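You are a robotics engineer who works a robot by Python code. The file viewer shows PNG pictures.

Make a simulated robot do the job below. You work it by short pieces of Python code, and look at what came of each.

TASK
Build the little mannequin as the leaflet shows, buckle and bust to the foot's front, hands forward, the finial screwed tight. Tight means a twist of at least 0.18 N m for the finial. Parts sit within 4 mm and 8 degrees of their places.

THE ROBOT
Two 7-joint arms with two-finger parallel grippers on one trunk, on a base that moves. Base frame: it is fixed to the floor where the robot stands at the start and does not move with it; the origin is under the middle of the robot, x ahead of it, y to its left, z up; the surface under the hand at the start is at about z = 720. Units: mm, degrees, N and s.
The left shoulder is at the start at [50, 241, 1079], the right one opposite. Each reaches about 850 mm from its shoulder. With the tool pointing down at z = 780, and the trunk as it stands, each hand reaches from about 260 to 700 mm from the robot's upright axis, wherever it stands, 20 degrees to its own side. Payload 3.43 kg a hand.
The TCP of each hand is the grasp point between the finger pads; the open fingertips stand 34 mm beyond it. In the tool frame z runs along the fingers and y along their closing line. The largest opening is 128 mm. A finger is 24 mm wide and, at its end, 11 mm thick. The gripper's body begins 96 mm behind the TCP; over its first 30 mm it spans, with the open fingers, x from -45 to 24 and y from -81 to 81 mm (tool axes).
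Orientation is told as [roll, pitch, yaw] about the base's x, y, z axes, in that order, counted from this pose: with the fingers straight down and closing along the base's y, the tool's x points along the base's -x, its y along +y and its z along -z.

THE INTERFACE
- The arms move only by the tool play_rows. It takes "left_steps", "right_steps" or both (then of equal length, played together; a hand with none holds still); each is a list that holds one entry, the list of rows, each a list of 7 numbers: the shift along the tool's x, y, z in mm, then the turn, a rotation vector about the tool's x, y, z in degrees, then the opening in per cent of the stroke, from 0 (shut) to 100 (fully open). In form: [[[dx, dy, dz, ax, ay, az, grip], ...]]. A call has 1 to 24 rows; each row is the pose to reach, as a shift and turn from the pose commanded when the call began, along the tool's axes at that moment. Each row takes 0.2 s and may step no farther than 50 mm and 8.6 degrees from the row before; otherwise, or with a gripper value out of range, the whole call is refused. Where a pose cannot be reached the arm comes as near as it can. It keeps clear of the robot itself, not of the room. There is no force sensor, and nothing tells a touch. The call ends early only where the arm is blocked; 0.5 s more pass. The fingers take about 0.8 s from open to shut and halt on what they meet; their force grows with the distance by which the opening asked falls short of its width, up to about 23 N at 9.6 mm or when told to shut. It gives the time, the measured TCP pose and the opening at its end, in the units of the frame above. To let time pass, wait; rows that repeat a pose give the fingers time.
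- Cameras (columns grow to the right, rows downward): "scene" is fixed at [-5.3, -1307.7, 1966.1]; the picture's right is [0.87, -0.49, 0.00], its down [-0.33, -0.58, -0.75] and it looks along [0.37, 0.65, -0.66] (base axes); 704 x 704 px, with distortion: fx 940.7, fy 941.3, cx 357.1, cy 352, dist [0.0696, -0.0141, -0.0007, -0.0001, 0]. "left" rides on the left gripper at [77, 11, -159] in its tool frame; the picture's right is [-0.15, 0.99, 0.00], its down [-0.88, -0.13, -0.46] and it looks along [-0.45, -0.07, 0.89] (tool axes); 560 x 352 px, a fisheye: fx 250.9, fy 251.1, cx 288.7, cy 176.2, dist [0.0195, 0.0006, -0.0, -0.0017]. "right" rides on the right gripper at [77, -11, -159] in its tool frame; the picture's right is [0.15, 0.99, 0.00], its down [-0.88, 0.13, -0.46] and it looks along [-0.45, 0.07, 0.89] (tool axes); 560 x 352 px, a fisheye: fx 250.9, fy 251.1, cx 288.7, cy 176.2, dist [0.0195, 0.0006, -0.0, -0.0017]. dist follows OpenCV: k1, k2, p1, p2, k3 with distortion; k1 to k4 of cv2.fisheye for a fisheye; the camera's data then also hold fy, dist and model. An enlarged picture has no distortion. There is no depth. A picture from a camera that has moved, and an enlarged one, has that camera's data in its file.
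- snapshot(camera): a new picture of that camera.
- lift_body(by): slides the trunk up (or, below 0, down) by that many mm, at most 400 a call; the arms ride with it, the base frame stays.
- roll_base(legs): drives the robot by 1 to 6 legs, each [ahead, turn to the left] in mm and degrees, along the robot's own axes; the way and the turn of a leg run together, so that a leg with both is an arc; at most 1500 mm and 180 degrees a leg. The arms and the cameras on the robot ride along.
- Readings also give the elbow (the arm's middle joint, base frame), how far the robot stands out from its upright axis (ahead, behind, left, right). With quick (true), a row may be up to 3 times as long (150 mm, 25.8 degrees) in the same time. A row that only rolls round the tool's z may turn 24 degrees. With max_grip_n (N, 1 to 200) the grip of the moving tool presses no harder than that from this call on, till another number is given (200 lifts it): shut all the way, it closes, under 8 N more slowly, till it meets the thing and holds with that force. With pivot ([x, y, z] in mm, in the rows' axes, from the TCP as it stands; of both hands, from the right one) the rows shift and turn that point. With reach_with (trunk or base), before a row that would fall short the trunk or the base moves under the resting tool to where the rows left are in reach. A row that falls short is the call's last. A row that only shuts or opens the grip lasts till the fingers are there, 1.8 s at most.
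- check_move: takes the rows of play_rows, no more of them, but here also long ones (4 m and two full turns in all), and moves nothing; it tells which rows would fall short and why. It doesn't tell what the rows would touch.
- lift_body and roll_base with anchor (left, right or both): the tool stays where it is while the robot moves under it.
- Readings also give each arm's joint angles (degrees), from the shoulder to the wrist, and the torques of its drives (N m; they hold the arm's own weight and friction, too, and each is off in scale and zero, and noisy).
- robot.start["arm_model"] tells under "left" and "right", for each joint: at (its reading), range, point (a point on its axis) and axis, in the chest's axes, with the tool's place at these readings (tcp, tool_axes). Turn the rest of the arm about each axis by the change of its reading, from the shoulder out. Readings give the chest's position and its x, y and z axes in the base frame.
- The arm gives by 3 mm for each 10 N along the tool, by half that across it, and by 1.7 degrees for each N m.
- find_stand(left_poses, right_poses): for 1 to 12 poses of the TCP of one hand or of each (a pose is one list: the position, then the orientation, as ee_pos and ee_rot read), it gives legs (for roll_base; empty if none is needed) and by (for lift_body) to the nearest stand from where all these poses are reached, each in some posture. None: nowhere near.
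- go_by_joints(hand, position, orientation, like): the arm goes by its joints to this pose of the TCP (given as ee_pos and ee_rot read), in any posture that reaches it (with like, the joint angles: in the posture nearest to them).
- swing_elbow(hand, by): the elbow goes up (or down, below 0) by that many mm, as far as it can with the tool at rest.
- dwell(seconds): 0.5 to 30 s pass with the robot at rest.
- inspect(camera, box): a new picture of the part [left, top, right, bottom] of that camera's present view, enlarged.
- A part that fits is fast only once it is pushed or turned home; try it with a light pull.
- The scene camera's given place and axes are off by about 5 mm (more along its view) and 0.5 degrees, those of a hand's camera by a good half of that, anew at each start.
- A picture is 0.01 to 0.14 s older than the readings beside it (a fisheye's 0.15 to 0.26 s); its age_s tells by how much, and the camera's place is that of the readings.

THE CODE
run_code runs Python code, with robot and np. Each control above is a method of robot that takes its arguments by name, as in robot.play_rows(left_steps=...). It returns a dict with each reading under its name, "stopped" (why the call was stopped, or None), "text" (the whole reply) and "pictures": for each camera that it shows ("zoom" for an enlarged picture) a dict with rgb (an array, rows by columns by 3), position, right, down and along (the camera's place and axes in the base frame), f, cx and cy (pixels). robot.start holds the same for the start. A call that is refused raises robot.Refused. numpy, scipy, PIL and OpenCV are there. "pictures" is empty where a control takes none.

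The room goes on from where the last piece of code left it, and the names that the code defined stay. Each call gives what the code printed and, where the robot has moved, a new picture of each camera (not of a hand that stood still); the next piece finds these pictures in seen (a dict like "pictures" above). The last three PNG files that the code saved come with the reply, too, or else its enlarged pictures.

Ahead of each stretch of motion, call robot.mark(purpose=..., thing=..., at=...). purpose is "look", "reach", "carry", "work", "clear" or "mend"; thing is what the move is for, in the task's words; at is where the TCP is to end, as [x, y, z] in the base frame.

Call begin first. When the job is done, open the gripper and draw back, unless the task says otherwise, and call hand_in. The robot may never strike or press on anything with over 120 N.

Request:
begin()

```text
The code runs in /workdir/runs/start0.
clock: 0.0
left_ee_pos: [371.9, 34.5, 1065.1]
left_ee_rot: [0.0, 0.0, 0.0]
left_opening: 127.8
left_joint angles: [105.3, 14.8, -66.3, 95.0, 109.0, -115.2, 87.7]
left_joint torques: [13.04, 0.34, 3.91, -1.92, -0.06, 0.01, 0.05]
left_elbow: [340.4, 304.6, 1166.8]
right_ee_pos: [399.7, -345.4, 1049.5]
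right_ee_rot: [-0.1, 0.0, -0.1]
right_opening: 128.3
right_joint angles: [-19.3, 127.6, 34.8, 101.0, -53.4, 92.4, -150.4]
right_joint torques: [8.42, 5.69, 7.72, -3.95, -0.06, 0.07, 0.02]
right_elbow: [130.4, -481.5, 1262.0]
trunk travel left (down, up): [-250.0, 151.0]
robot x, y, heading: [3.4, -0.3, 0.2]
stands out: [446.0, 280.0, 366.0, 554.0]
chest position: [0.2, -1.1, 1078.2]
chest axes: [[1.0, 0.0, 0.0], [0.0, 1.0, 0.0], [0.0, 0.0, 1.0]]
at 0 s; pictures: scene, right, left
```

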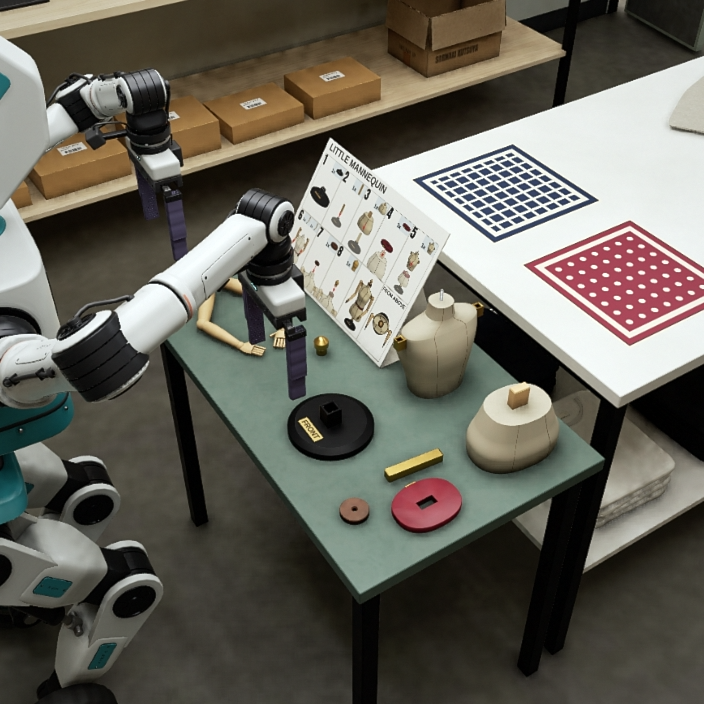

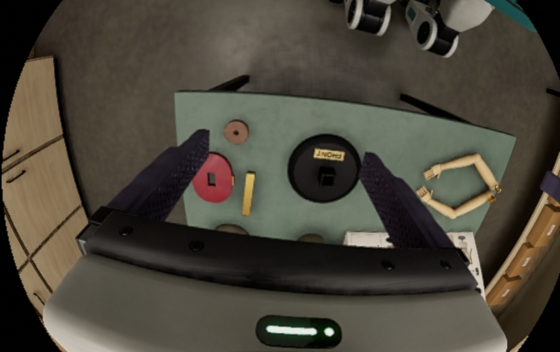

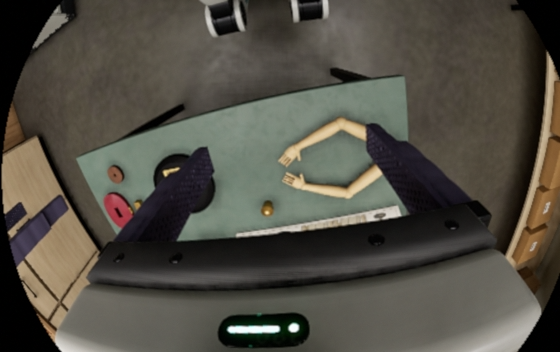

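```python
from PIL import Image
import json
print({k:(v if k not in('pictures','text') else None) for k,v in robot.start.items()})
for c,p in robot.start['pictures'].items():
    print(c,{k:(v if k!='rgb' else v.shape) for k,v in p.items()})
def sv(p,name,scale=1):
    im=Image.fromarray(np.asarray(p['rgb']).astype('uint8'))
    if scale!=1: im=im.resize((int(im.width*scale),int(im.height*scale)),Image.LANCZOS)
    im.save(name)
Z={}
def zoom(cam,box,name,scale=1):
    r=robot.inspect(camera=cam,box=box)
    p=r['pictures']['zoom']; Z[name]=p; sv(p,name+'.png',scale); return p
p=zoom('scene',[270,130,460,370],'leaf')
print({k:(v if k!='rgb' else v.shape) for k,v in p.items()})
zoom('scene',[290,140,410,260],'leaf1')
zoom('scene',[335,200,455,320],'leaf2')
```

```text
{'stopped': None, 'text': None, 'clock': 0.0, 'left_ee_pos': [371.9, 34.5, 1065.1], 'left_ee_rot': [0.0, 0.0, 0.0], 'left_opening': 127.8, 'left_joint angles': [105.3, 14.8, -66.3, 95.0, 109.0, -115.2, 87.7], 'left_joint torques': [13.04, 0.34, 3.91, -1.92, -0.06, 0.01, 0.05], 'left_elbow': [340.4, 304.6, 1166.8], 'right_ee_pos': [399.7, -345.4, 1049.5], 'right_ee_rot': [-0.1, 0.0, -0.1], 'right_opening': 128.3, 'right_joint angles': [-19.3, 127.6, 34.8, 101.0, -53.4, 92.4, -150.4], 'right_joint torques': [8.42, 5.69, 7.72, -3.95, -0.06, 0.07, 0.02], 'right_elbow': [130.4, -481.5, 1262.0], 'trunk travel left (down, up)': [-250.0, 151.0], 'robot x, y, heading': [3.4, -0.3, 0.2], 'stands out': [446.0, 280.0, 366.0, 554.0], 'chest position': [0.2, -1.1, 1078.2], 'chest axes': [[1.0, 0.0, 0.0], [0.0, 1.0, 0.0], [0.0, 0.0, 1.0]], 'pictures': None, 'arm_model': {'left': {'at': [105.33, 14.77, -66.27, 95.04, 109.02, -115.17, 87.75], 'range': [[-66.0, 170.0], [-23.0, 147.0], [-147.0, 147.0], [2.0, 144.0], [-164.0,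 164.0], [-115.0, 115.0], [-172.0, 172.0]], 'point': [[50.0, 176.7, 0.0], [50.0, 241.1, 0.0], [136.7, 264.9, 23.8], [341.5, 302.5, 88.2], [363.7, 219.2, 135.0], [371.2, 34.8, 221.8], [371.1, 34.8, 166.8]], 'axis': [[0.0, -1.0, 0.0], [-0.2644, 0.0, 0.9644], [-0.9325, -0.255, -0.2557], [0.341, -0.3891, -0.8558], [-0.0365, 0.9042, -0.4256], [-0.9992, -0.0399, 0.0009], [0.0008, 0.0004, 1.0]], 'slides': [False, False, False, False, False, False, False], 'tcp': [371.0, 34.7, -14.2], 'tool_axes': [[-1.0, -0.0006, 0.0008], [-0.0006, 1.0, -0.0004], [-0.0008, -0.0004, -1.0]]}, 'right': {'at': [-19.27, 127.64, 34.79, 100.98, -53.44, 92.44, -150.38], 'range': [[-66.0, 170.0], [-23.0, 147.0], [-147.0, 147.0], [2.0, 144.0], [-164.0, 164.0], [-115.0, 115.0], [-172.0, 172.0]], 'point': [[50.0, -176.8, 0.0], [50.0, -241.2, 0.0], [68.7, -314.8, 53.6], [131.0, -479.7, 181.8], [221.9, -446.6, 197.8], [399.2, -346.0, 206.6], [399.2, -346.0, 151.6]], 'axis': [[0.0, -1.0, 0.0], [-0.944, 0.0, 0.33], [0.2015, -0.7919, 0.5765], [-0.324, 0.5015, 0.8022], [0.8691, 0.4928, 0.0429], [-0.4933, 0.8699, -0.0004], [0.0004, -0.0003, -1.0]], 'slides': [False, False, False, False, False, False, False], 'tcp': [399.3, -346.1, -29.4], 'tool_axes': [[-1.0, 0.0012, -0.0004], [0.0012, 1.0, -0.0003], [0.0004, -0.0003, -1.0]]}}}
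scene {'position': array([   -5.3, -1307.7,  1966.1]), 'right': array([ 0.8695, -0.4939,  0.    ]), 'down': array([-0.3277, -0.5768, -0.7483]), 'along': array([ 0.3696,  0.6506, -0.6634]), 'f': 940.7, 'cx': 357.1, 'cy': 352.0, 'fy': 941.3, 'dist': array([ 0.0696, -0.0141, -0.0007, -0.0001,  0.    ]), 'model': 'radial', 'age_s': 0.091, 'rgb': (704, 704, 3)}
right {'position': array([ 322.2, -357.4, 1207.2]), 'right': array([-1.459e-01,  9.893e-01,  5.000e-04]), 'down': array([0.8805, 0.1296, 0.4561]), 'along': array([ 0.4512,  0.067 , -0.89  ]), 'f': 250.9, 'cx': 288.7, 'cy': 176.2, 'fy': 251.1, 'dist': array([ 0.0195,  0.0006, -0.    , -0.0017]), 'model': 'fisheye', 'age_s': 0.204, 'rgb': (352, 560, 3)}
left {'position': array([ 293. ,   45.6, 1225.8]), 'right': array([ 1.461e-01,  9.893e-01, -7.000e-04]), 'down': array([ 0.8812, -0.1298,  0.4546]), 'along': array([ 0.4497, -0.0671, -0.8907]), 'f': 250.9, 'cx': 288.7, 'cy': 176.2, 'fy': 251.1, 'dist': array([ 0.0195,  0.0006, -0.    , -0.0017]), 'model': 'fisheye', 'age_s': 0.19, 'rgb': (352, 560, 3)}
{'position': array([   -5.3, -1307.7,  1966.1]), 'right': array([ 0.8695, -0.4939,  0.    ]), 'down': array([-0.3277, -0.5768, -0.7483]), 'along': array([ 0.3696,  0.6506, -0.6634]), 'f': 2772.1, 'cx': 328.6, 'cy': 650.9, 'age_s': 0.091, 'rgb': (704, 704, 3)}
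at 0 s; pictures: leaf.png, leaf1.png, leaf2.png
```

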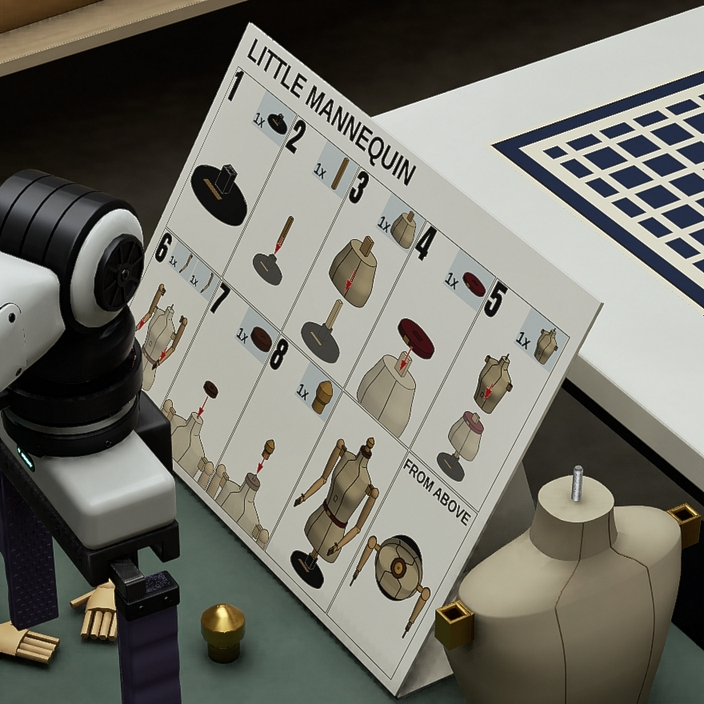

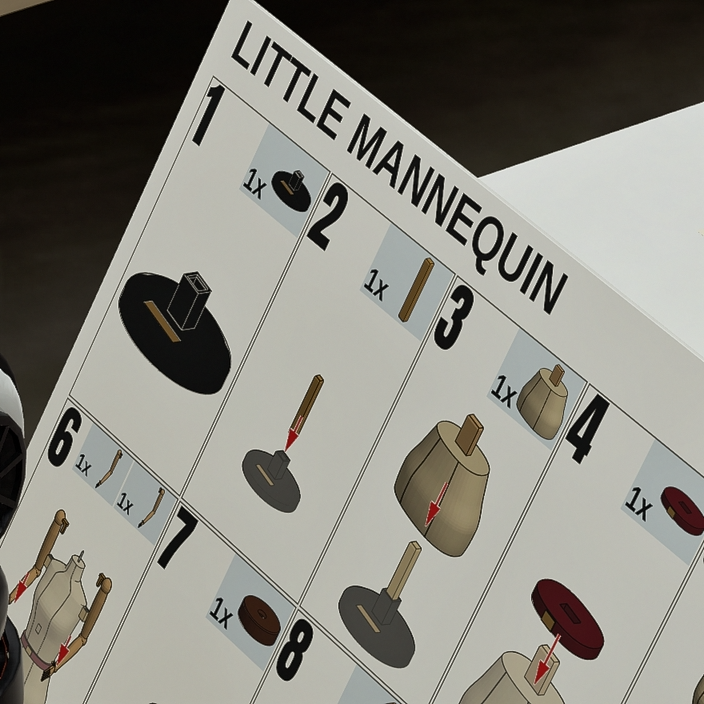

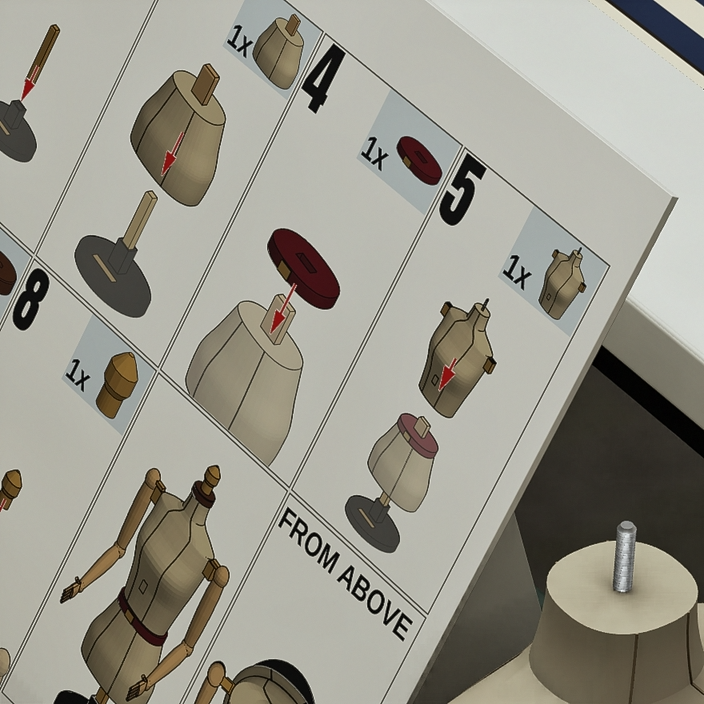

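```python
zoom('scene',[285,240,405,360],'leaf3')
zoom('scene',[385,280,505,400],'torso')
zoom('scene',[455,365,575,485],'hips')
```

```text
at 0 s; pictures: leaf3.png, torso.png, hips.png
```

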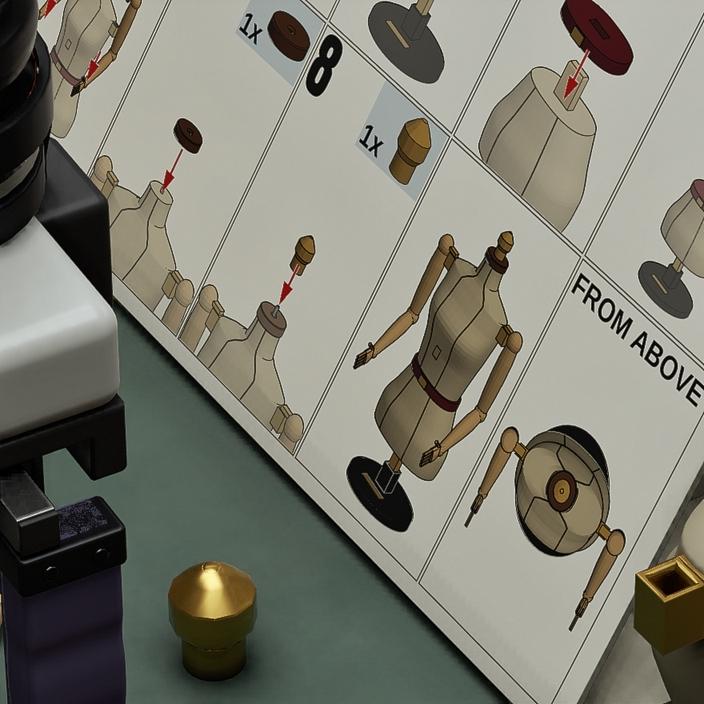

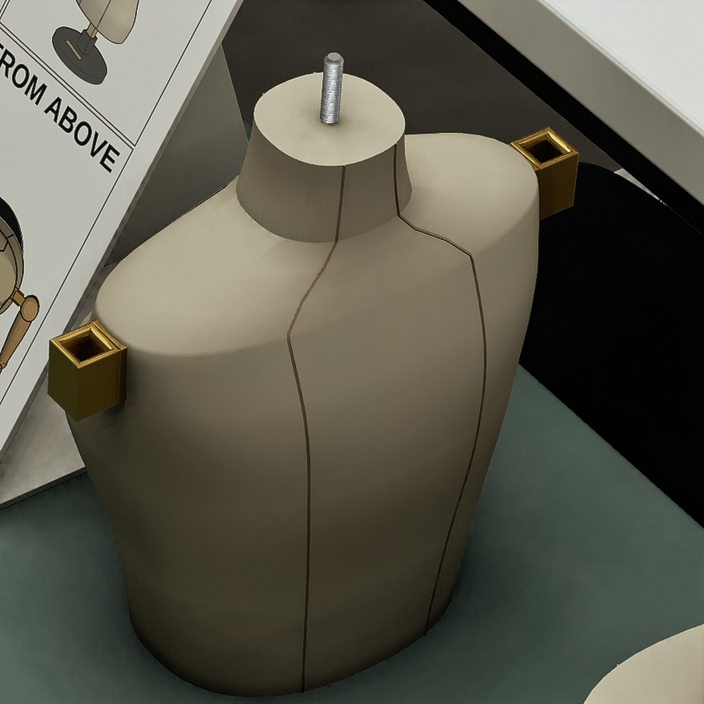

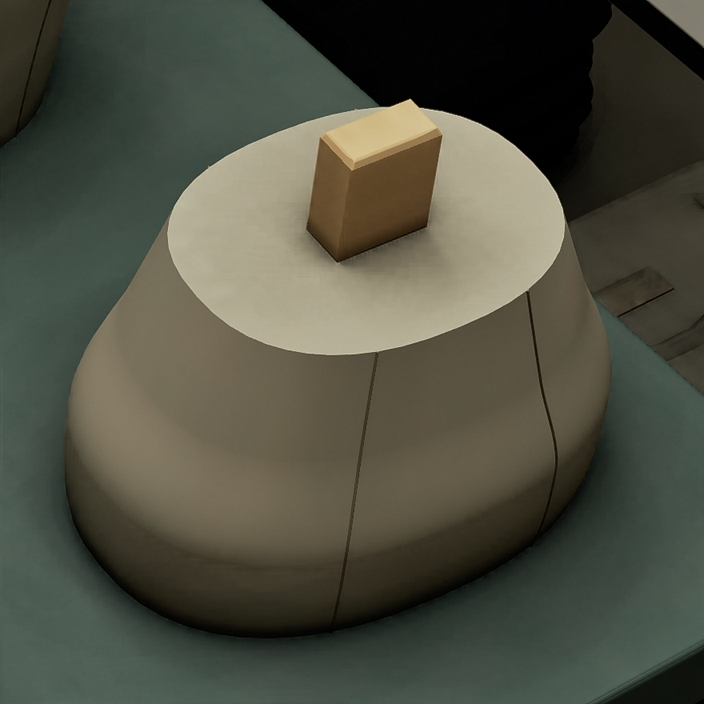

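```python
zoom('scene',[275,365,395,485],'foot')
zoom('scene',[335,425,475,565],'belt')
zoom('scene',[185,255,335,405],'arms')
```

```text
at 0 s; pictures: foot.png, belt.png, arms.png
```

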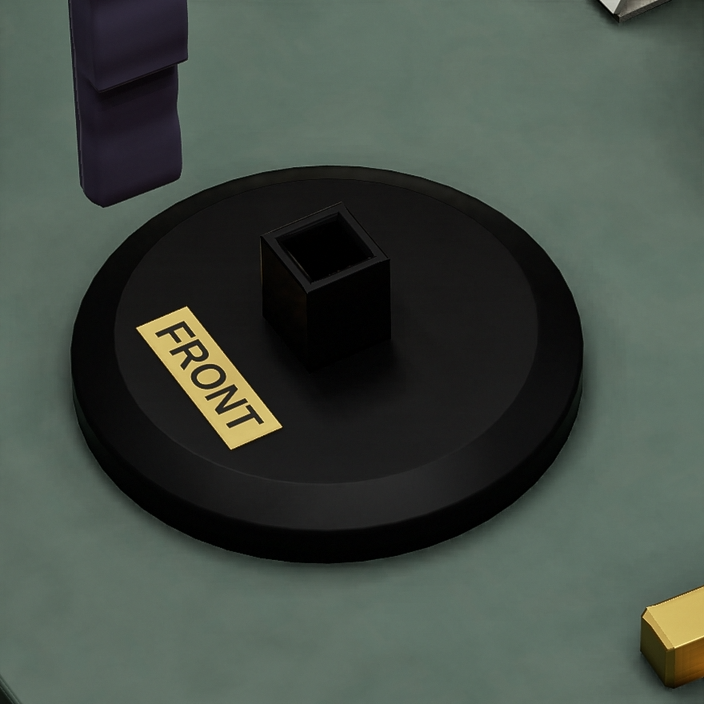

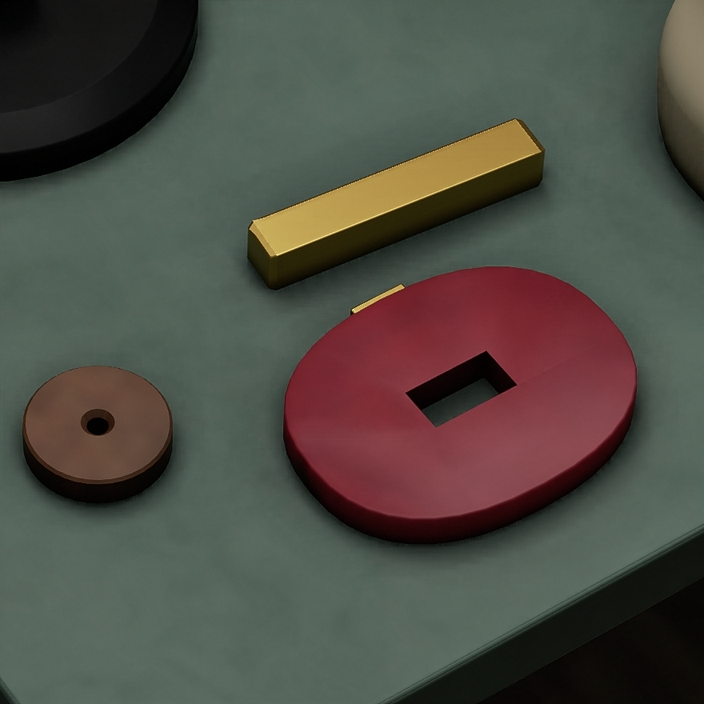

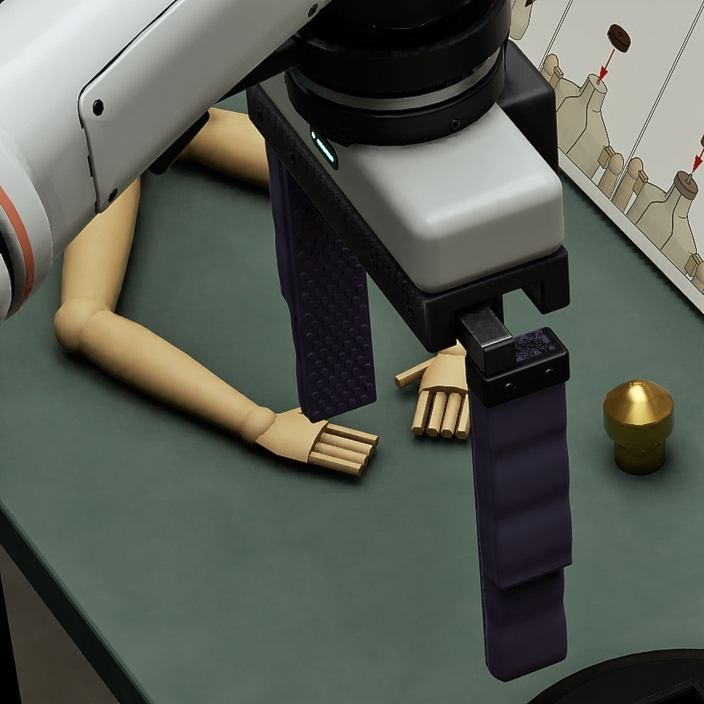

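```python
zoom('right',[170,100,290,230],'r1')
zoom('right',[270,110,390,230],'r2')
zoom('left',[255,100,405,230],'l1')
```

```text
at 0 s; pictures: r1.png, r2.png, l1.png
```

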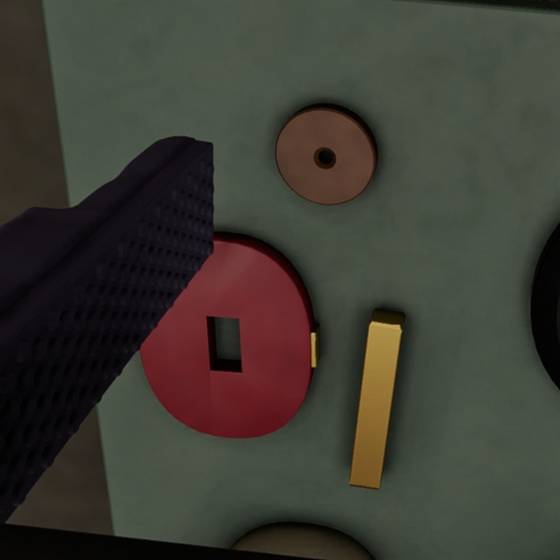

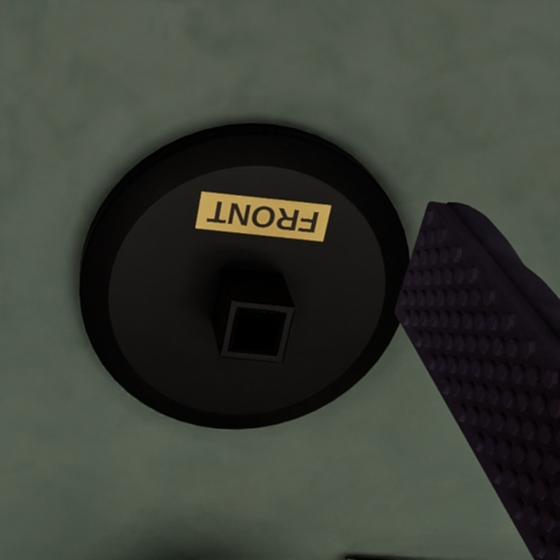

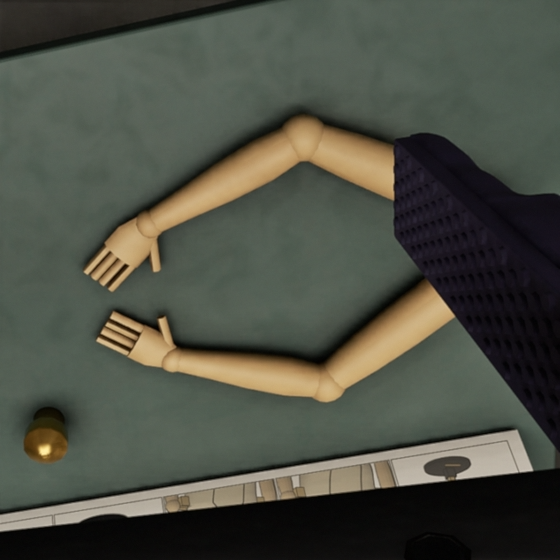

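```python
zoom('right',[410,135,520,235],'r3')
zoom('right',[465,160,515,210],'r4')
import cv2
# rectify leaflet using several zooms
def ray(p,u,v):
    if p.get('model')=='fisheye':
        K=np.array([[p['f'],0,p['cx']],[0,p['fy'],p['cy']],[0,0,1]])
        x,y=cv2.fisheye.undistortPoints(np.array([[[u,v]]],float),K,np.array(p['dist'],float))[0,0]
    elif p.get('model')=='radial':
        K=np.array([[p['f'],0,p['cx']],[0,p['fy'],p['cy']],[0,0,1]])
        x,y=cv2.undistortPoints(np.array([[[u,v]]],float),K,np.array(p['dist'],float))[0,0]
    else:
        x=(u-p['cx'])/p['f']; y=(v-p['cy'])/p['f']
    d=x*np.array(p['right'])+y*np.array(p['down'])+np.array(p['along'])
    return np.array(p['position'],float), d/np.linalg.norm(d)
def proj(p,X):
    X=np.atleast_2d(np.array(X,float))-np.array(p['position'])
    c=np.stack([X@np.array(p['right']),X@np.array(p['down']),X@np.array(p['along'])],1)
    if p.get('model')=='fisheye':
        K=np.array([[p['f'],0,p['cx']],[0,p['fy'],p['cy']],[0,0,1]])
        return cv2.fisheye.projectPoints(c[:,None,:],np.zeros(3),np.zeros(3),K,np.array(p['dist'],float))[0][:,0]
    if p.get('model')=='radial':
        K=np.array([[p['f'],0,p['cx']],[0,p['fy'],p['cy']],[0,0,1]])
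        return cv2.projectPoints(c,np.zeros(3),np.zeros(3),K,np.array(p['dist'],float))[0][:,0]
    return np.stack([c[:,0]/c[:,2]*p['f']+p['cx'],c[:,1]/c[:,2]*p['f']+p['cy']],1)
def atz(p,u,v,z):
    o,d=ray(p,u,v); return o+d*(z-o[2])/d[2]
def tri(*obs):
    A=np.zeros((3,3));b=np.zeros(3);R=[]
    for p,u,v in obs:
        o,d=ray(p,u,v); M=np.eye(3)-np.outer(d,d); A+=M;b+=M@o;R.append((o,M))
    X=np.linalg.solve(A,b)
    return X.round(1),[round(float(np.linalg.norm(M@(X-o))),1) for o,M in R]
np.set_printoptions(suppress=True,precision=2,linewidth=150)
print('collar hole',tri((Z['belt'],97,422),(Z['r1'],325,157)))
print('belt hole',tri((Z['belt'],406,393),(Z['r1'],240,318)),tri((Z['belt'],487,351),(Z['r1'],242,372)),tri((Z['belt'],517,384),(Z['r1'],210,370)),tri((Z['belt'],437,427),(Z['r1'],207,316)))
print('front',tri((Z['foot'],136,328),(Z['r2'],331,205)),tri((Z['foot'],187,306),(Z['r2'],325,241)),tri((Z['foot'],283,427),(Z['r2'],195,228)),tri((Z['foot'],231,449),(Z['r2'],201,192)))
print('socket',tri((Z['foot'],261,236),(Z['r2'],294,307)),tri((Z['foot'],343,202),(Z['r2'],283,362)),tri((Z['foot'],390,259),(Z['r2'],221,356)),tri((Z['foot'],307,293),(Z['r2'],231,301)))
print('finial',tri((Z['leaf3'],211,567),(Z['l1'],45,448)))
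S=robot.start['pictures']
print('table corner',tri((S['scene'],360,599),(S['right'],175,92)))
for u,v in [(360,599),(604,461)]: print(atz(S['scene'],u,v,720))
for u,v in [(175,92),(515,136)]: print(atz(S['right'],u,v,720))
for u,v in [(77,158),(405,75)]: print(atz(S['left'],u,v,720))
```

```text
collar hole (array([ 481.9, -439. ,  735.4]), [0.9, 0.9])
belt hole (array([ 577.2, -479.6,  736.1]), [0.4, 0.4]) (array([ 610.3, -478. ,  736.5]), [0.3, 0.3]) (array([ 611. , -495.3,  737.3]), [0.2, 0.2]) (array([ 578.3, -497. ,  736.5]), [0.4, 0.4])
front (array([ 489.5, -218.5,  742.3]), [1.3, 1.3]) (array([ 508.3, -216.1,  740.2]), [1.4, 1.4]) (array([ 509.6, -277.9,  742.3]), [1.1, 1.1]) (array([ 491.4, -278.8,  743.2]), [1.0, 1.0])
socket (array([ 527. , -232.7,  776. ]), [1.1, 1.1]) (array([ 556.6, -230.3,  773.9]), [1.3, 1.3]) (array([ 557.4, -259.2,  774.1]), [1.1, 1.1]) (array([ 527.9, -261.1,  776.1]), [0.8, 0.8])
finial (array([621.5, -51.8, 757.1]), [6.4, 6.4])
table corner (array([ 413.2, -580.9,  713.4]), [0.4, 0.4])
[ 410.54 -584.73  720.  ]
[ 923.65 -551.05  720.  ]
[ 412.34 -578.05  720.  ]
[358.94 267.93 720.  ]
[ 404.33 -575.02  720.  ]
[349.49 282.04 720.  ]
at 0 s; pictures: r3.png, r4.png
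```

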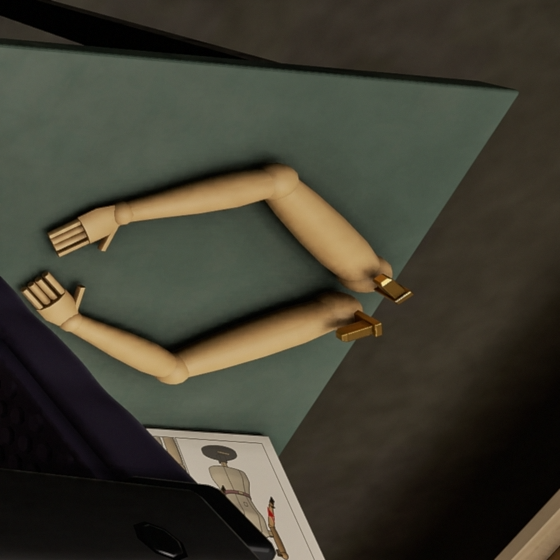

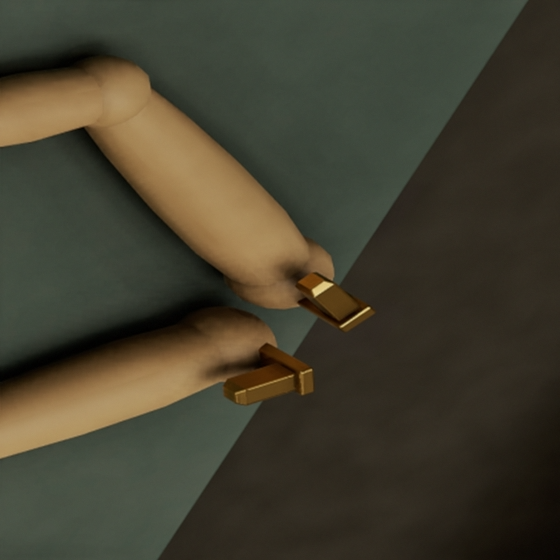

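```python
p=Z['leaf']
# leaflet corners in 'leaf' zoom: TL(250,22) TR(601,304) BR(397,696); BL hidden
# use plane model: bottom edge on table; find the plane with assumption of rectangle
BR=atz(p,397,697,720); 
B2=atz(p,172,472,720)
print(BR,B2)
ex=(BR-B2);ex/=np.linalg.norm(ex)
o,d=ray(p,601,304)
t=np.dot(BR-o,ex)/np.dot(d,ex); TR=o+t*d; print('TR',TR)
ey=(BR-TR);H=np.linalg.norm(ey);ey/=H
n=np.cross(ex,ey)
o,d=ray(p,250,22); TL=o+d*np.dot(TR-o,n)/np.dot(d,n); print('TL',TL,H)
W=np.linalg.norm(TR-TL)
def rect(pz,x0,x1,y0,y1,s):
    xs=np.arange(x0,x1,1/s);ys=np.arange(y0,y1,1/s)
    X,Y=np.meshgrid(xs,ys)
    P=TL+X[...,None]*ex+Y[...,None]*ey
    uv=proj(pz,P.reshape(-1,3)).reshape(X.shape+(2,)).astype('float32')
    return cv2.remap(np.asarray(pz['rgb']).astype('uint8'),uv[...,0],uv[...,1],cv2.INTER_CUBIC)
ims=[rect(Z[k],0,W,0,H,4) for k in ['leaf','leaf1','leaf2','leaf3']]
out=ims[0]
for im in ims[1:]:
    m=cv2.erode((im.sum(2)>0).astype('uint8'),np.ones((7,7)))>0
    out[m]=im[m]
Image.fromarray(out).save('leafrect.png'); print(out.shape)
```

```text
[ 705.67 -148.3   720.  ] [686.78 142.23 720.  ]
TR [ 854.81 -138.6   978.18]
TL [830.23 277.43 982.42] 298.3235662974735
(1194, 1668, 3)
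at 0 s; pictures: leafrect.png
```

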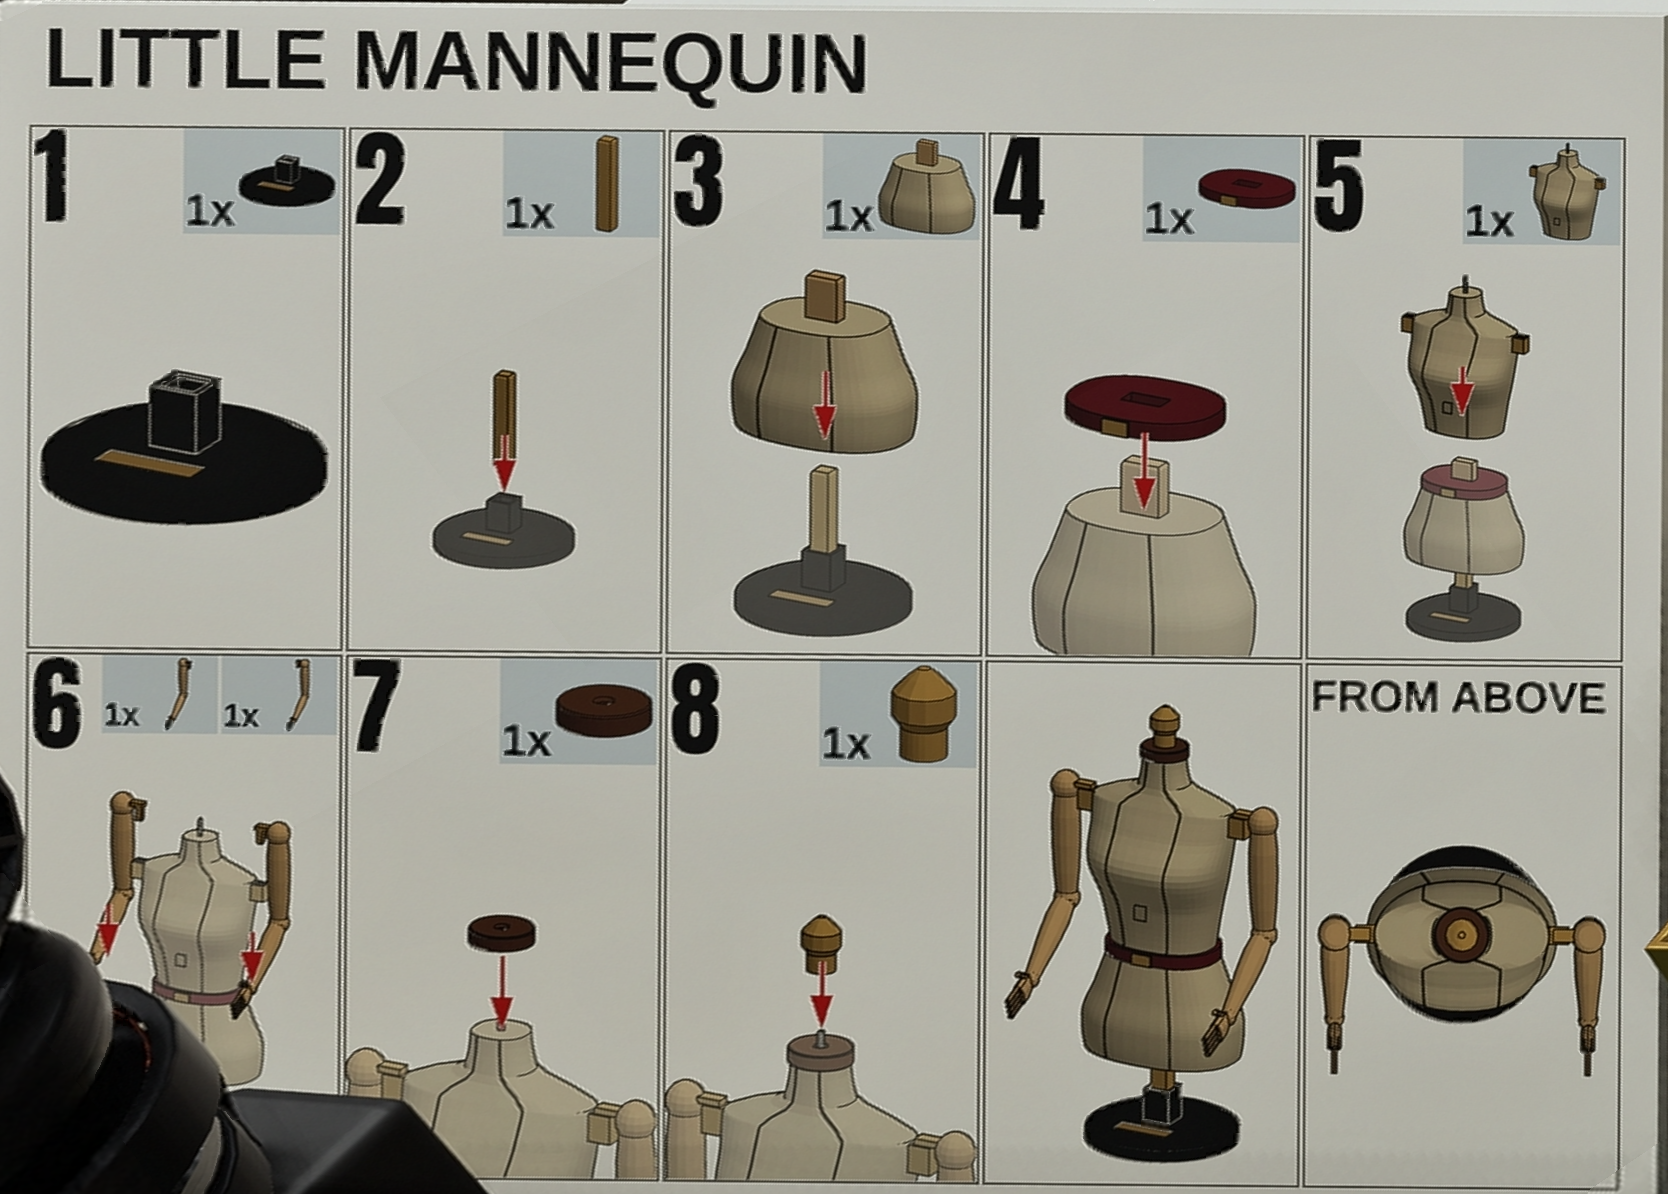

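```python
print(robot.start['text'][:1500])
p=Z['belt']
print('pole bottom',atz(p,276,290,720),atz(p,541,184,720),atz(p,249,262,720))
print('pole tri',tri((p,257,220),(Z['r1'],401,324)),tri((p,518,120),(Z['r1'],380,488)),tri((p,540,151),(Z['r1'],350,486)),tri((p,277,254),(Z['r1'],371,322)))
p=Z['hips']
# bottom outline of the hips
pts=[(75,525),(110,578),(160,615),(230,635),(332,631),(400,612),(470,583),(535,545),(575,505)]
print(np.array([atz(p,u,v,720) for u,v in pts]))
for z in (810,815,820,825,830):
    print(z,[atz(p,u,v,z).round(1) for u,v in [(307,230),(339,262),(427,226)]])
p=Z['torso']
pts=[(130,620),(150,655),(200,687),(250,697),(302,692),(360,672),(425,636),(452,603)]
print(np.array([atz(p,u,v,720) for u,v in pts]))
for z in (900,910,920,930):
    print(z,atz(p,329,121,z).round(1),atz(p,87,345,z-40).round(1),atz(p,546,150,z-40).round(1))
```

```text
clock: 0.0
left_ee_pos: [371.9, 34.5, 1065.1]
left_ee_rot: [0.0, 0.0, 0.0]
left_opening: 127.8
left_joint angles: [105.3, 14.8, -66.3, 95.0, 109.0, -115.2, 87.7]
left_joint torques: [13.04, 0.34, 3.91, -1.92, -0.06, 0.01, 0.05]
left_elbow: [340.4, 304.6, 1166.8]
right_ee_pos: [399.7, -345.4, 1049.5]
right_ee_rot: [-0.1, 0.0, -0.1]
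right_opening: 128.3
right_joint angles: [-19.3, 127.6, 34.8, 101.0, -53.4, 92.4, -150.4]
right_joint torques: [8.42, 5.69, 7.72, -3.95, -0.06, 0.07, 0.02]
right_elbow: [130.4, -481.5, 1262.0]
trunk travel left (down, up): [-250.0, 151.0]
robot x, y, heading: [3.4, -0.3, 0.2]
stands out: [446.0, 280.0, 366.0, 554.0]
chest position: [0.2, -1.1, 1078.2]
chest axes: [[1.0, 0.0, 0.0], [0.0, 1.0, 0.0], [0.0, 0.0, 1.0]]
pole bottom [ 570.68 -408.33  720.  ] [ 676.54 -412.71  720.  ] [ 569.09 -392.94  720.  ]
pole tri (array([ 569.1, -393.5,  739.4]), [2.8, 2.8]) (array([ 676.1, -396.7,  738. ]), [0.1, 0.1]) (array([ 674.4, -414. ,  740.5]), [0.8, 0.8]) (array([ 568.7, -409.4,  739.5]), [1.4, 1.4])
[[ 724.05 -420.98  720.  ]
 [ 721.01 -443.78  720.  ]
 [ 725.54 -463.2   720.  ]
 [ 739.05 -479.89  720.  ]
 [ 766.3  -493.57  720.  ]
 [ 788.39 -497.54  720.  ]
 [ 813.6  -498.66  720.  ]
 [ 840.03 -496.17  720.  ]
 [ 860.74 -489.24  720.  ]]
810 [array([ 798.2, -421.9,  810. ]), array([ 798.4, -437.4,  810. ]), array([ 830.2, -438.2,  810. ])]
815 [array([ 794.7, -425.8,  815. ]), array([ 795. , -441.2,  815. ]), array([ 826.6, -441.9,  815. ])]
820 [array([ 791.3, -429.6,  820. ]), array([ 791.5, -445. ,  820. ]), array([ 823. , -445.7,  820. ])]
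825 [array([ 787.8, -433.4,  825. ]), array([ 788. , -448.7,  825. ]), array([ 819.4, -449.4,  825. ])]
830 [array([ 784.3, -437.3,  830. ]), array([ 784.5, -452.5,  830. ]), array([ 815.8, -453.2,  830. ])]
[[ 724.17 -217.77  720.  ]
 [ 721.11 -234.97  720.  ]
 [ 727.25 -255.55  720.  ]
 [ 738.78 -267.4   720.  ]
 [ 754.61 -273.74  720.  ]
 [ 776.01 -275.26  720.  ]
 [ 803.78 -271.68  720.  ]
 [ 820.29 -263.08  720.  ]]
900 [ 791.  -215.1  900. ] [ 695.3 -229.8  860. ] [ 872.9 -220.9  860. ]
910 [ 783.5 -225.4  910. ] [ 689.  -239.6  870. ] [ 865.  -230.7  870. ]
920 [ 776.  -235.6  920. ] [ 682.7 -249.3  880. ] [ 857.1 -240.5  880. ]
930 [ 768.5 -245.9  930. ] [ 676.3 -259.1  890. ] [ 849.1 -250.4  890. ]
at 0 s; pictures: none, as the robot has not moved
```

```python
print('knee',tri((S['right'],368,30),(S['left'],228,36)),tri((S['right'],437,54),(S['left'],310,20)))
print('knee sc',tri((S['right'],352,15),(S['scene'],135,598)))
from scipy.spatial.transform import Rotation as Rot
R0=np.diag([-1.,1,-1])
def rpy2R(r): return Rot.from_euler('xyz',r,degrees=True).as_matrix()@R0
def R2rpy(R): return Rot.from_matrix(R@R0.T).as_euler('xyz',degrees=True)
def Rz(a): return Rot.from_euler('z',a,degrees=True).as_matrix()
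def Ry(a): return Rot.from_euler('y',a,degrees=True).as_matrix()
def Rx(a): return Rot.from_euler('x',a,degrees=True).as_matrix()
AM=robot.start['arm_model']
def fk(h,q,full=False):
    m=AM[h]; R=np.eye(3); t=np.zeros(3); pts=[];axs=[]
    for i in range(7):
        a=np.array(m['axis'][i]); a=a/np.linalg.norm(a); p=np.array(m['point'][i])
        pts.append(R@p+t);axs.append(R@a)
        Ri=Rot.from_rotvec(a*np.radians(q[i]-m['at'][i])).as_matrix()
        t=R@(p-Ri@p)+t; R=R@Ri
    P=R@np.array(m['tcp'])+t; RR=R@np.array(m['tool_axes']).T
    return (P,RR,np.array(pts),np.array(axs)) if full else (P,RR)
print(fk('right',np.zeros(7),True)); print(fk('left',np.zeros(7),True))
zoom('scene',[0,380,260,704],'legs')
zoom('left',[140,0,420,160],'legs2')
```

```text
knee (array([ 190.7, -130.8,  415.3]), [0.1, 0.1]) (array([190.3, 126.9, 414.9]), [6.4, 6.4])
knee sc (array([ 147. , -181.4,  395.2]), [5.1, 5.1])
(array([  50.04, -241.21, -846.03]), array([[-1.,  0.,  0.],
       [ 0.,  1.,  0.],
       [-0.,  0., -1.]]), array([[  50.  , -176.8 ,    0.  ],
       [  50.  , -241.2 ,    0.  ],
       [  49.97, -241.21,  -92.95],
       [  70.04, -241.15, -309.99],
       [  50.06, -241.13, -405.98],
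       [  49.99, -241.17, -610.03],
       [  50.01, -241.19, -665.03]]), array([[ 0., -1.,  0.],
       [-1.,  0., -0.],
       [-0.,  0., -1.],
       [-0., -1., -0.],
       [-0.,  0., -1.],
       [-0., -1., -0.],
       [ 0.,  0., -1.]]))
(array([  50.11,  241.14, -846.03]), array([[-1.,  0., -0.],
       [ 0.,  1.,  0.],
       [ 0.,  0., -1.]]), array([[  50.  ,  176.7 ,    0.  ],
       [  50.  ,  241.1 ,    0.  ],
       [  50.03,  241.19,  -93.  ],
       [  70.05,  241.1 , -310.04],
       [  50.11,  241.17, -406.08],
       [  50.1 ,  241.22, -610.03],
       [  50.07,  241.16, -665.03]]), array([[ 0., -1.,  0.],
       [ 1.,  0.,  0.],
       [-0., -0.,  1.],
       [-0., -1., -0.],
       [ 0.,  0.,  1.],
       [ 0., -1.,  0.],
       [ 0., -0.,  1.]]))
at 0 s; pictures: legs.png, legs2.png
```

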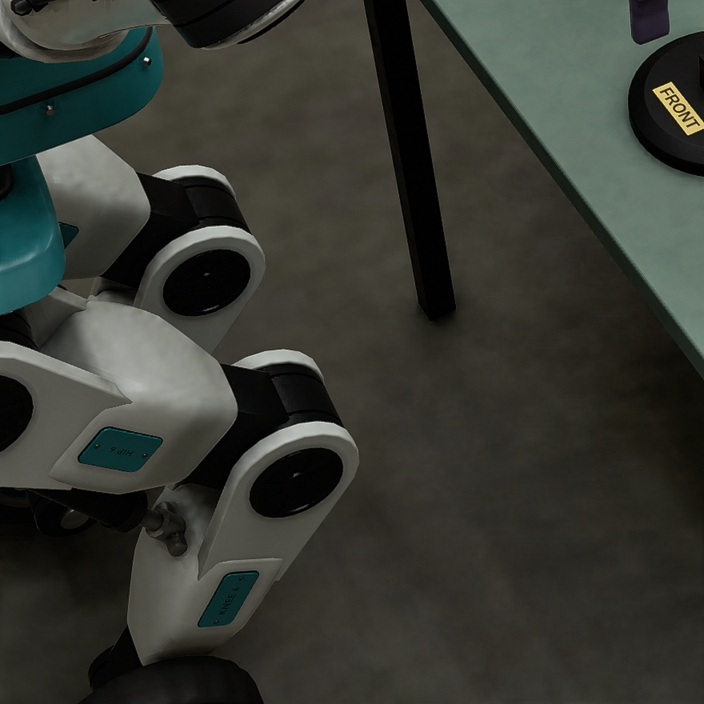

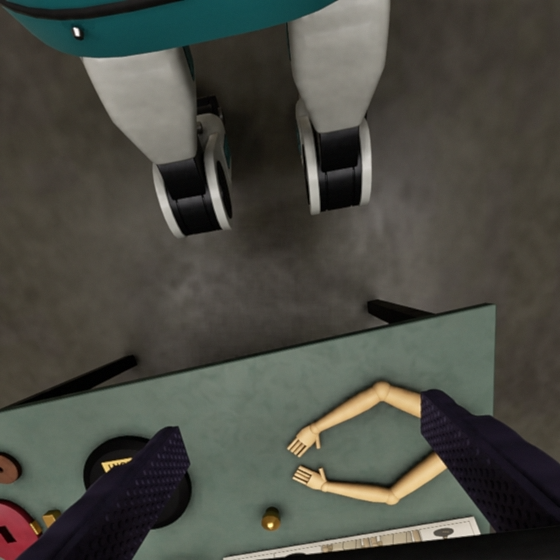

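```python
print('A elbow',tri((Z['l1'],303,135),(Z['r3'],280,184),(Z['arms'],82,325)))
print('A wrist',tri((Z['l1'],148,224),(Z['r3'],123,213),(Z['arms'],257,424)))
print('B elbow',tri((Z['l1'],326,383),(Z['r3'],172,367)))
print('B wrist',tri((Z['l1'],172,360),(Z['r3'],70,320)))
print('A ball',atz(Z['r4'],285,272,735),'B ball',atz(Z['r4'],232,345,735))
print('belly',tri((Z['legs2'],78,32),(Z['legs'],147,63)))
from scipy.optimize import least_squares
def ik(h,P,R,stand,q0=None,n=12,rng=np.random.default_rng(0)):
    # stand: x,y,heading,z
    Rc=Rz(stand[2]); Pc=Rc.T@(np.array(P)-np.array([stand[0],stand[1],stand[3]])); Rt=Rc.T@R
    lim=np.array(AM[h]['range']); best=None
    def f(q):
        p,r=fk(h,q); m=np.minimum(q-lim[:,0],lim[:,1]-q)
        return np.r_[p-Pc,5*np.degrees(Rot.from_matrix(r@Rt.T).as_rotvec()),0.02*np.maximum(0,25-m)]
    for k in range(n):
        q=np.clip(q0,lim[:,0]+.1,lim[:,1]-.1) if (k==0 and q0 is not None) else lim[:,0]+(lim[:,1]-lim[:,0])*rng.uniform(.2,.8,7)
        s=least_squares(f,q,bounds=(lim[:,0],lim[:,1]),max_nfev=60)
        if best is None or s.cost<best.cost: best=s
        if best.cost<1e-3: break
    return best.x.round(0),round(float(np.linalg.norm(best.fun[:6])),1)
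def ori(yaw,tilt):
    # tilt>0: fingers lean toward the tool's +x (camera on top)
    return Rz(yaw)@Ry(tilt)@R0
print(ori(180,30),ori(0,-45),ori(-90,45))
def wrist(P,R): return np.array(P)-236*R[:,2]
poses={'polepick':([590,-402,755],ori(0,-45)),'poleins':([542,-270,830],ori(-90,45)),'hips':([790,-440,860],ori(180,30)),
 'hips2':([542,-246,990],ori(-90,30)),'belt':([594,-487,756],ori(180,0)),'belt2':([542,-246,980],ori(-90,0)),'torso':([775,-235,870],ori(180,15)),'torso2':([542,-246,1100],ori(-90,15)),
 'collar':([482,-439,756],ori(180,0)),'top':([542,-246,1190],ori(180,0)),'fin':([621,-52,765],ori(180,0))}
for k,(P,R) in poses.items():
    print(k,[round(np.linalg.norm(wrist(P,R)-(np.array([s[0],s[1],s[3]])+Rz(s[2])@[50,-241,0]))) for s in [(0,0,0,1078),(120,0,0,1078),(150,0,0,1078),(170,0,0,1078),(170,0,0,1200)]])
```

```text
A elbow (array([443.7, 132. , 733.6]), [7.9, 3.1, 5.8])
A wrist (array([484.5,  35.7, 730.2]), [6.2, 1.2, 5.1])
B elbow (array([609.6, 139.5, 731.2]), [2.2, 2.2])
B wrist (array([579.6,  39.1, 727.3]), [2.6, 2.6])
A ball [505.04 241.9  735.  ] B ball [539.37 241.59 735.  ]
belly (array([119.1, -91.8, 848.6]), [7.2, 7.2])
[[ 0.87 -0.    0.5 ]
 [-0.   -1.   -0.  ]
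 [ 0.5   0.   -0.87]] [[-0.71  0.    0.71]
 [ 0.    1.    0.  ]
 [-0.71  0.   -0.71]] [[-0.    1.   -0.  ]
 [ 0.71  0.    0.71]
 [ 0.71  0.   -0.71]]
polepick [435, 338, 316, 303, 380]
poleins [536, 428, 402, 386, 428]
hips [653, 540, 512, 494, 512]
hips2 [520, 409, 382, 364, 345]
belt [603, 498, 472, 456, 494]
belt2 [511, 397, 369, 350, 322]
torso [664, 544, 514, 494, 504]
torso2 [556, 453, 429, 413, 353]
collar [483, 379, 355, 339, 389]
top [603, 509, 488, 474, 393]
fin [606, 495, 468, 450, 486]
at 0 s; pictures: none, as the robot has not moved
```

```python
def armposes(tilt=25):
    out={}
    for nm,ball,d,side in [('A',np.array([505,238,740.]),np.array([-.49,-.87,0]),-1),('B',np.array([539,238,740.]),np.array([.57,-.82,0]),1)]:
        d=d/np.linalg.norm(d); m=np.array([0,0,1.]); t=np.radians(tilt)
        for tag,dd,mm,P in [('pick',d,m,ball),('put',np.array([0,0,-1.]),np.array([0,-side,0.]),np.array([542,-246+side*112,1120]))]:
            z=dd*np.cos(t)-mm*np.sin(t); x=mm*np.cos(t)+dd*np.sin(t); out[nm+tag]=(P,np.stack([x,np.cross(z,x),z],1))
    return out
import time
t0=time.time()
for st in [(145,-50,-15)]:
    for k,(P,R) in poses.items():
        z=1200 if k in('top','torso2') else 1078
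        print(k,ik('right',P,R,st+(z,),q0=np.array([0,60,30,90,0,30,0.]),n=3))
    for k,(P,R) in armposes().items():
        z=1200 if 'put' in k else 1078
        print(k,ik('left',P,R,st+(z,),n=5))
print(time.time()-t0)
print(robot.find_stand(right_poses=[list(P)+list(R2rpy(R)) for P,R in poses.values()]))
```

```text
polepick (array([ 17.,  46., -31., 118.,  28., -63.,  30.]), 0.0)
poleins (array([ 50.,  42., -47.,  95., -78.,  85., -64.]), 0.0)
hips (array([  71.,   20.,  -48.,   55., -130.,   76.,    7.]), 0.0)
hips2 (array([ 90.,  40., -68.,  97., -66.,  90., -43.]), 0.0)
belt (array([  68.,   42.,  -69.,   75., -107.,   91.,   14.]), 0.0)
belt2 (array([ 118.,   26., -100.,   96.,  115.,  -90.,  143.]), 0.0)
torso (array([ 92.,  -1., -90.,  40., -95.,  78.,  27.]), 0.0)
torso2 (array([103.,  35., -84.,  98., -67.,  90., -39.]), 0.0)
collar (array([  54.,   57.,  -61.,  109., -109.,   94.,   31.]), 0.0)
top (array([ 128.,   23., -100.,   86.,  -56.,   97.,   48.]), 0.0)
fin (array([  79.,  -12.,  -90.,   58.,   80.,  -86., -124.]), 0.0)
Apick (array([  54.,   81.,  -95.,   79.,  -27.,   86., -134.]), 0.0)
Aput (array([101.,  -8., -79.,  66.,  96., -78.,   1.]), 0.0)
Bpick (array([-24.,   9.,  53., 111.,  89., -90., 103.]), 0.0)
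Bput (array([ 132.,   -8., -120.,   73.,  -44.,  100.,  -12.]), 0.0)
8.818214654922485
{'stopped': None, 'text': 'legs: [[0.0, -18.4], [237.2, 0.0], [0.0, 18.4]]\nby: 0.0', 'legs': [[0.0, -18.4], [237.2, 0.0], [0.0, 18.4]], 'by': 0.0, 'pictures': {}}
at 0 s; pictures: scene
```

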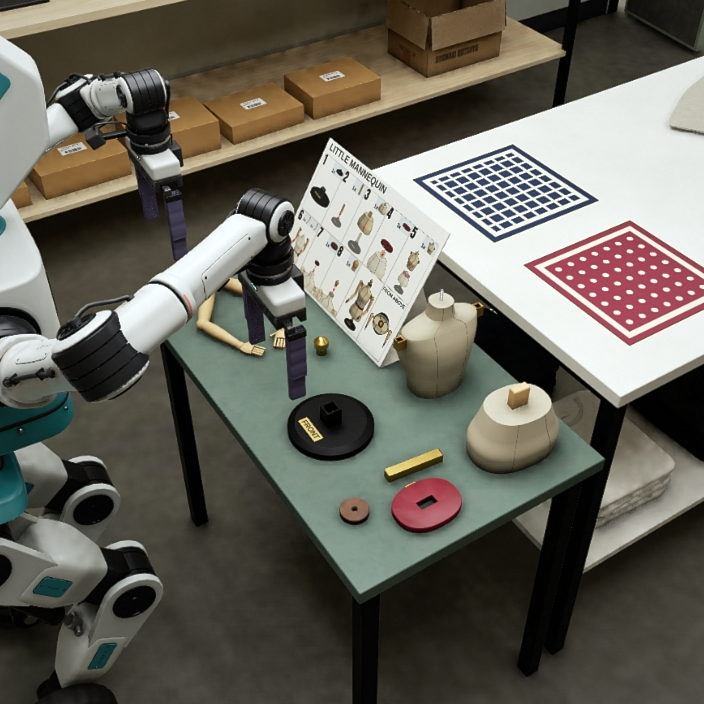

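```python
LOG=[]; ST=dict(robot.start)
def upd(r,show=True):
    global ST
    if 'right_ee_pos' in r or 'left_ee_pos' in r:
        ST.update({k:v for k,v in r.items() if k not in('pictures','text')}); LOG.append({k:v for k,v in r.items() if k not in('pictures','text')})
    if r.get('stopped'): print('STOPPED',r['stopped'])
    if show: rep()
    return r
def rep(hs=('left','right')):
    for h in hs: print(h,ST[h+'_ee_pos'],ST[h+'_ee_rot'],'open',ST[h+'_opening'],'q',ST[h+'_joint angles'],'tq',ST[h+'_joint torques'])
    print('t',ST['clock'],'base',ST['robot x, y, heading'],'chest',ST['chest position'])
def pose(h): return np.array(ST[h+'_ee_pos'],float),rpy2R(ST[h+'_ee_rot'])
for k in Z: Z[k]['st']=dict(ST)
ZC={'leaf':'scene','leaf1':'scene','leaf2':'scene','leaf3':'scene','torso':'scene','hips':'scene','foot':'scene','belt':'scene','arms':'scene','legs':'scene','r1':'right','r2':'right','r3':'right','r4':'right','l1':'left','legs2':'left'}
for k in Z: Z[k]['cam']=ZC[k]
def zoom(cam,box,name,scale=1,save=True,gam=1):
    r=robot.inspect(camera=cam,box=[int(round(b)) for b in box])
    p=r['pictures']['zoom']; p['cam']=cam; p['st']=dict(ST); Z[name]=p
    if save:
        sv({'rgb':255*(np.asarray(p['rgb'])/255.)**gam},name+'.png',scale)
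    return p
# extra still views before leaving, for calibration
zoom('left',[70,140,170,240],'l0a',save=False); zoom('left',[330,50,430,150],'l0b',save=False); zoom('left',[140,130,230,220],'l0c',save=False)
zoom('right',[160,70,260,170],'r0a',save=False)
zoom('scene',[130,120,250,280],'s0L',save=False); zoom('scene',[225,285,345,405],'s0R',save=False)
robot.mark(purpose='reach',thing='pole',at=[600,-402,760])
r=upd(robot.roll_base(legs=[[30,-17],[120,0]]))
print(r['text'])
```

```text
left [507.4, -117.4, 1064.8] [-0.1, 0.1, -17.2] open 127.8 q [105.3, 14.7, -66.3, 94.9, 109.0, -115.2, 87.7] tq [13.06, 0.88, 4.24, -2.49, -0.03, 0.04, -0.01]
right [422.0, -488.4, 1049.2] [0.0, 0.0, -17.3] open 128.3 q [-19.3, 127.6, 34.8, 101.0, -53.5, 92.4, -150.4] tq [8.63, 5.45, 7.26, -3.89, 0.0, 0.03, 0.03]
t 2.5 base [145.3, -39.0, -17.0] chest [143.7, -40.3, 1077.7]
clock: 2.5
left_ee_pos: [507.4, -117.4, 1064.8]
left_ee_rot: [-0.1, 0.1, -17.2]
left_opening: 127.8
left_joint angles: [105.3, 14.7, -66.3, 94.9, 109.0, -115.2, 87.7]
left_joint torques: [13.06, 0.88, 4.24, -2.49, -0.03, 0.04, -0.01]
left_elbow: [557.1, 147.3, 1169.4]
right_ee_pos: [422.0, -488.4, 1049.2]
right_ee_rot: [0.0, 0.0, -17.3]
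right_opening: 128.3
right_joint angles: [-19.3, 127.6, 34.8, 101.0, -53.5, 92.4, -150.4]
right_joint torques: [8.63, 5.45, 7.26, -3.89, 0.0, 0.03, 0.03]
right_elbow: [127.3, -538.6, 1259.5]
trunk travel left (down, up): [-250.0, 151.0]
robot x, y, heading: [145.3, -39.0, -17.0]
stands out: [446.0, 280.0, 366.0, 554.0]
chest position: [143.7, -40.3, 1077.7]
chest axes: [[0.9554, -0.2953, -0.0003], [0.2953, 0.9554, 0.0], [0.0003, -0.0001, 1.0]]
at 2 s; pictures: scene, right, left, 023_zoom.png, 024_zoom.png, 025_zoom.png
```

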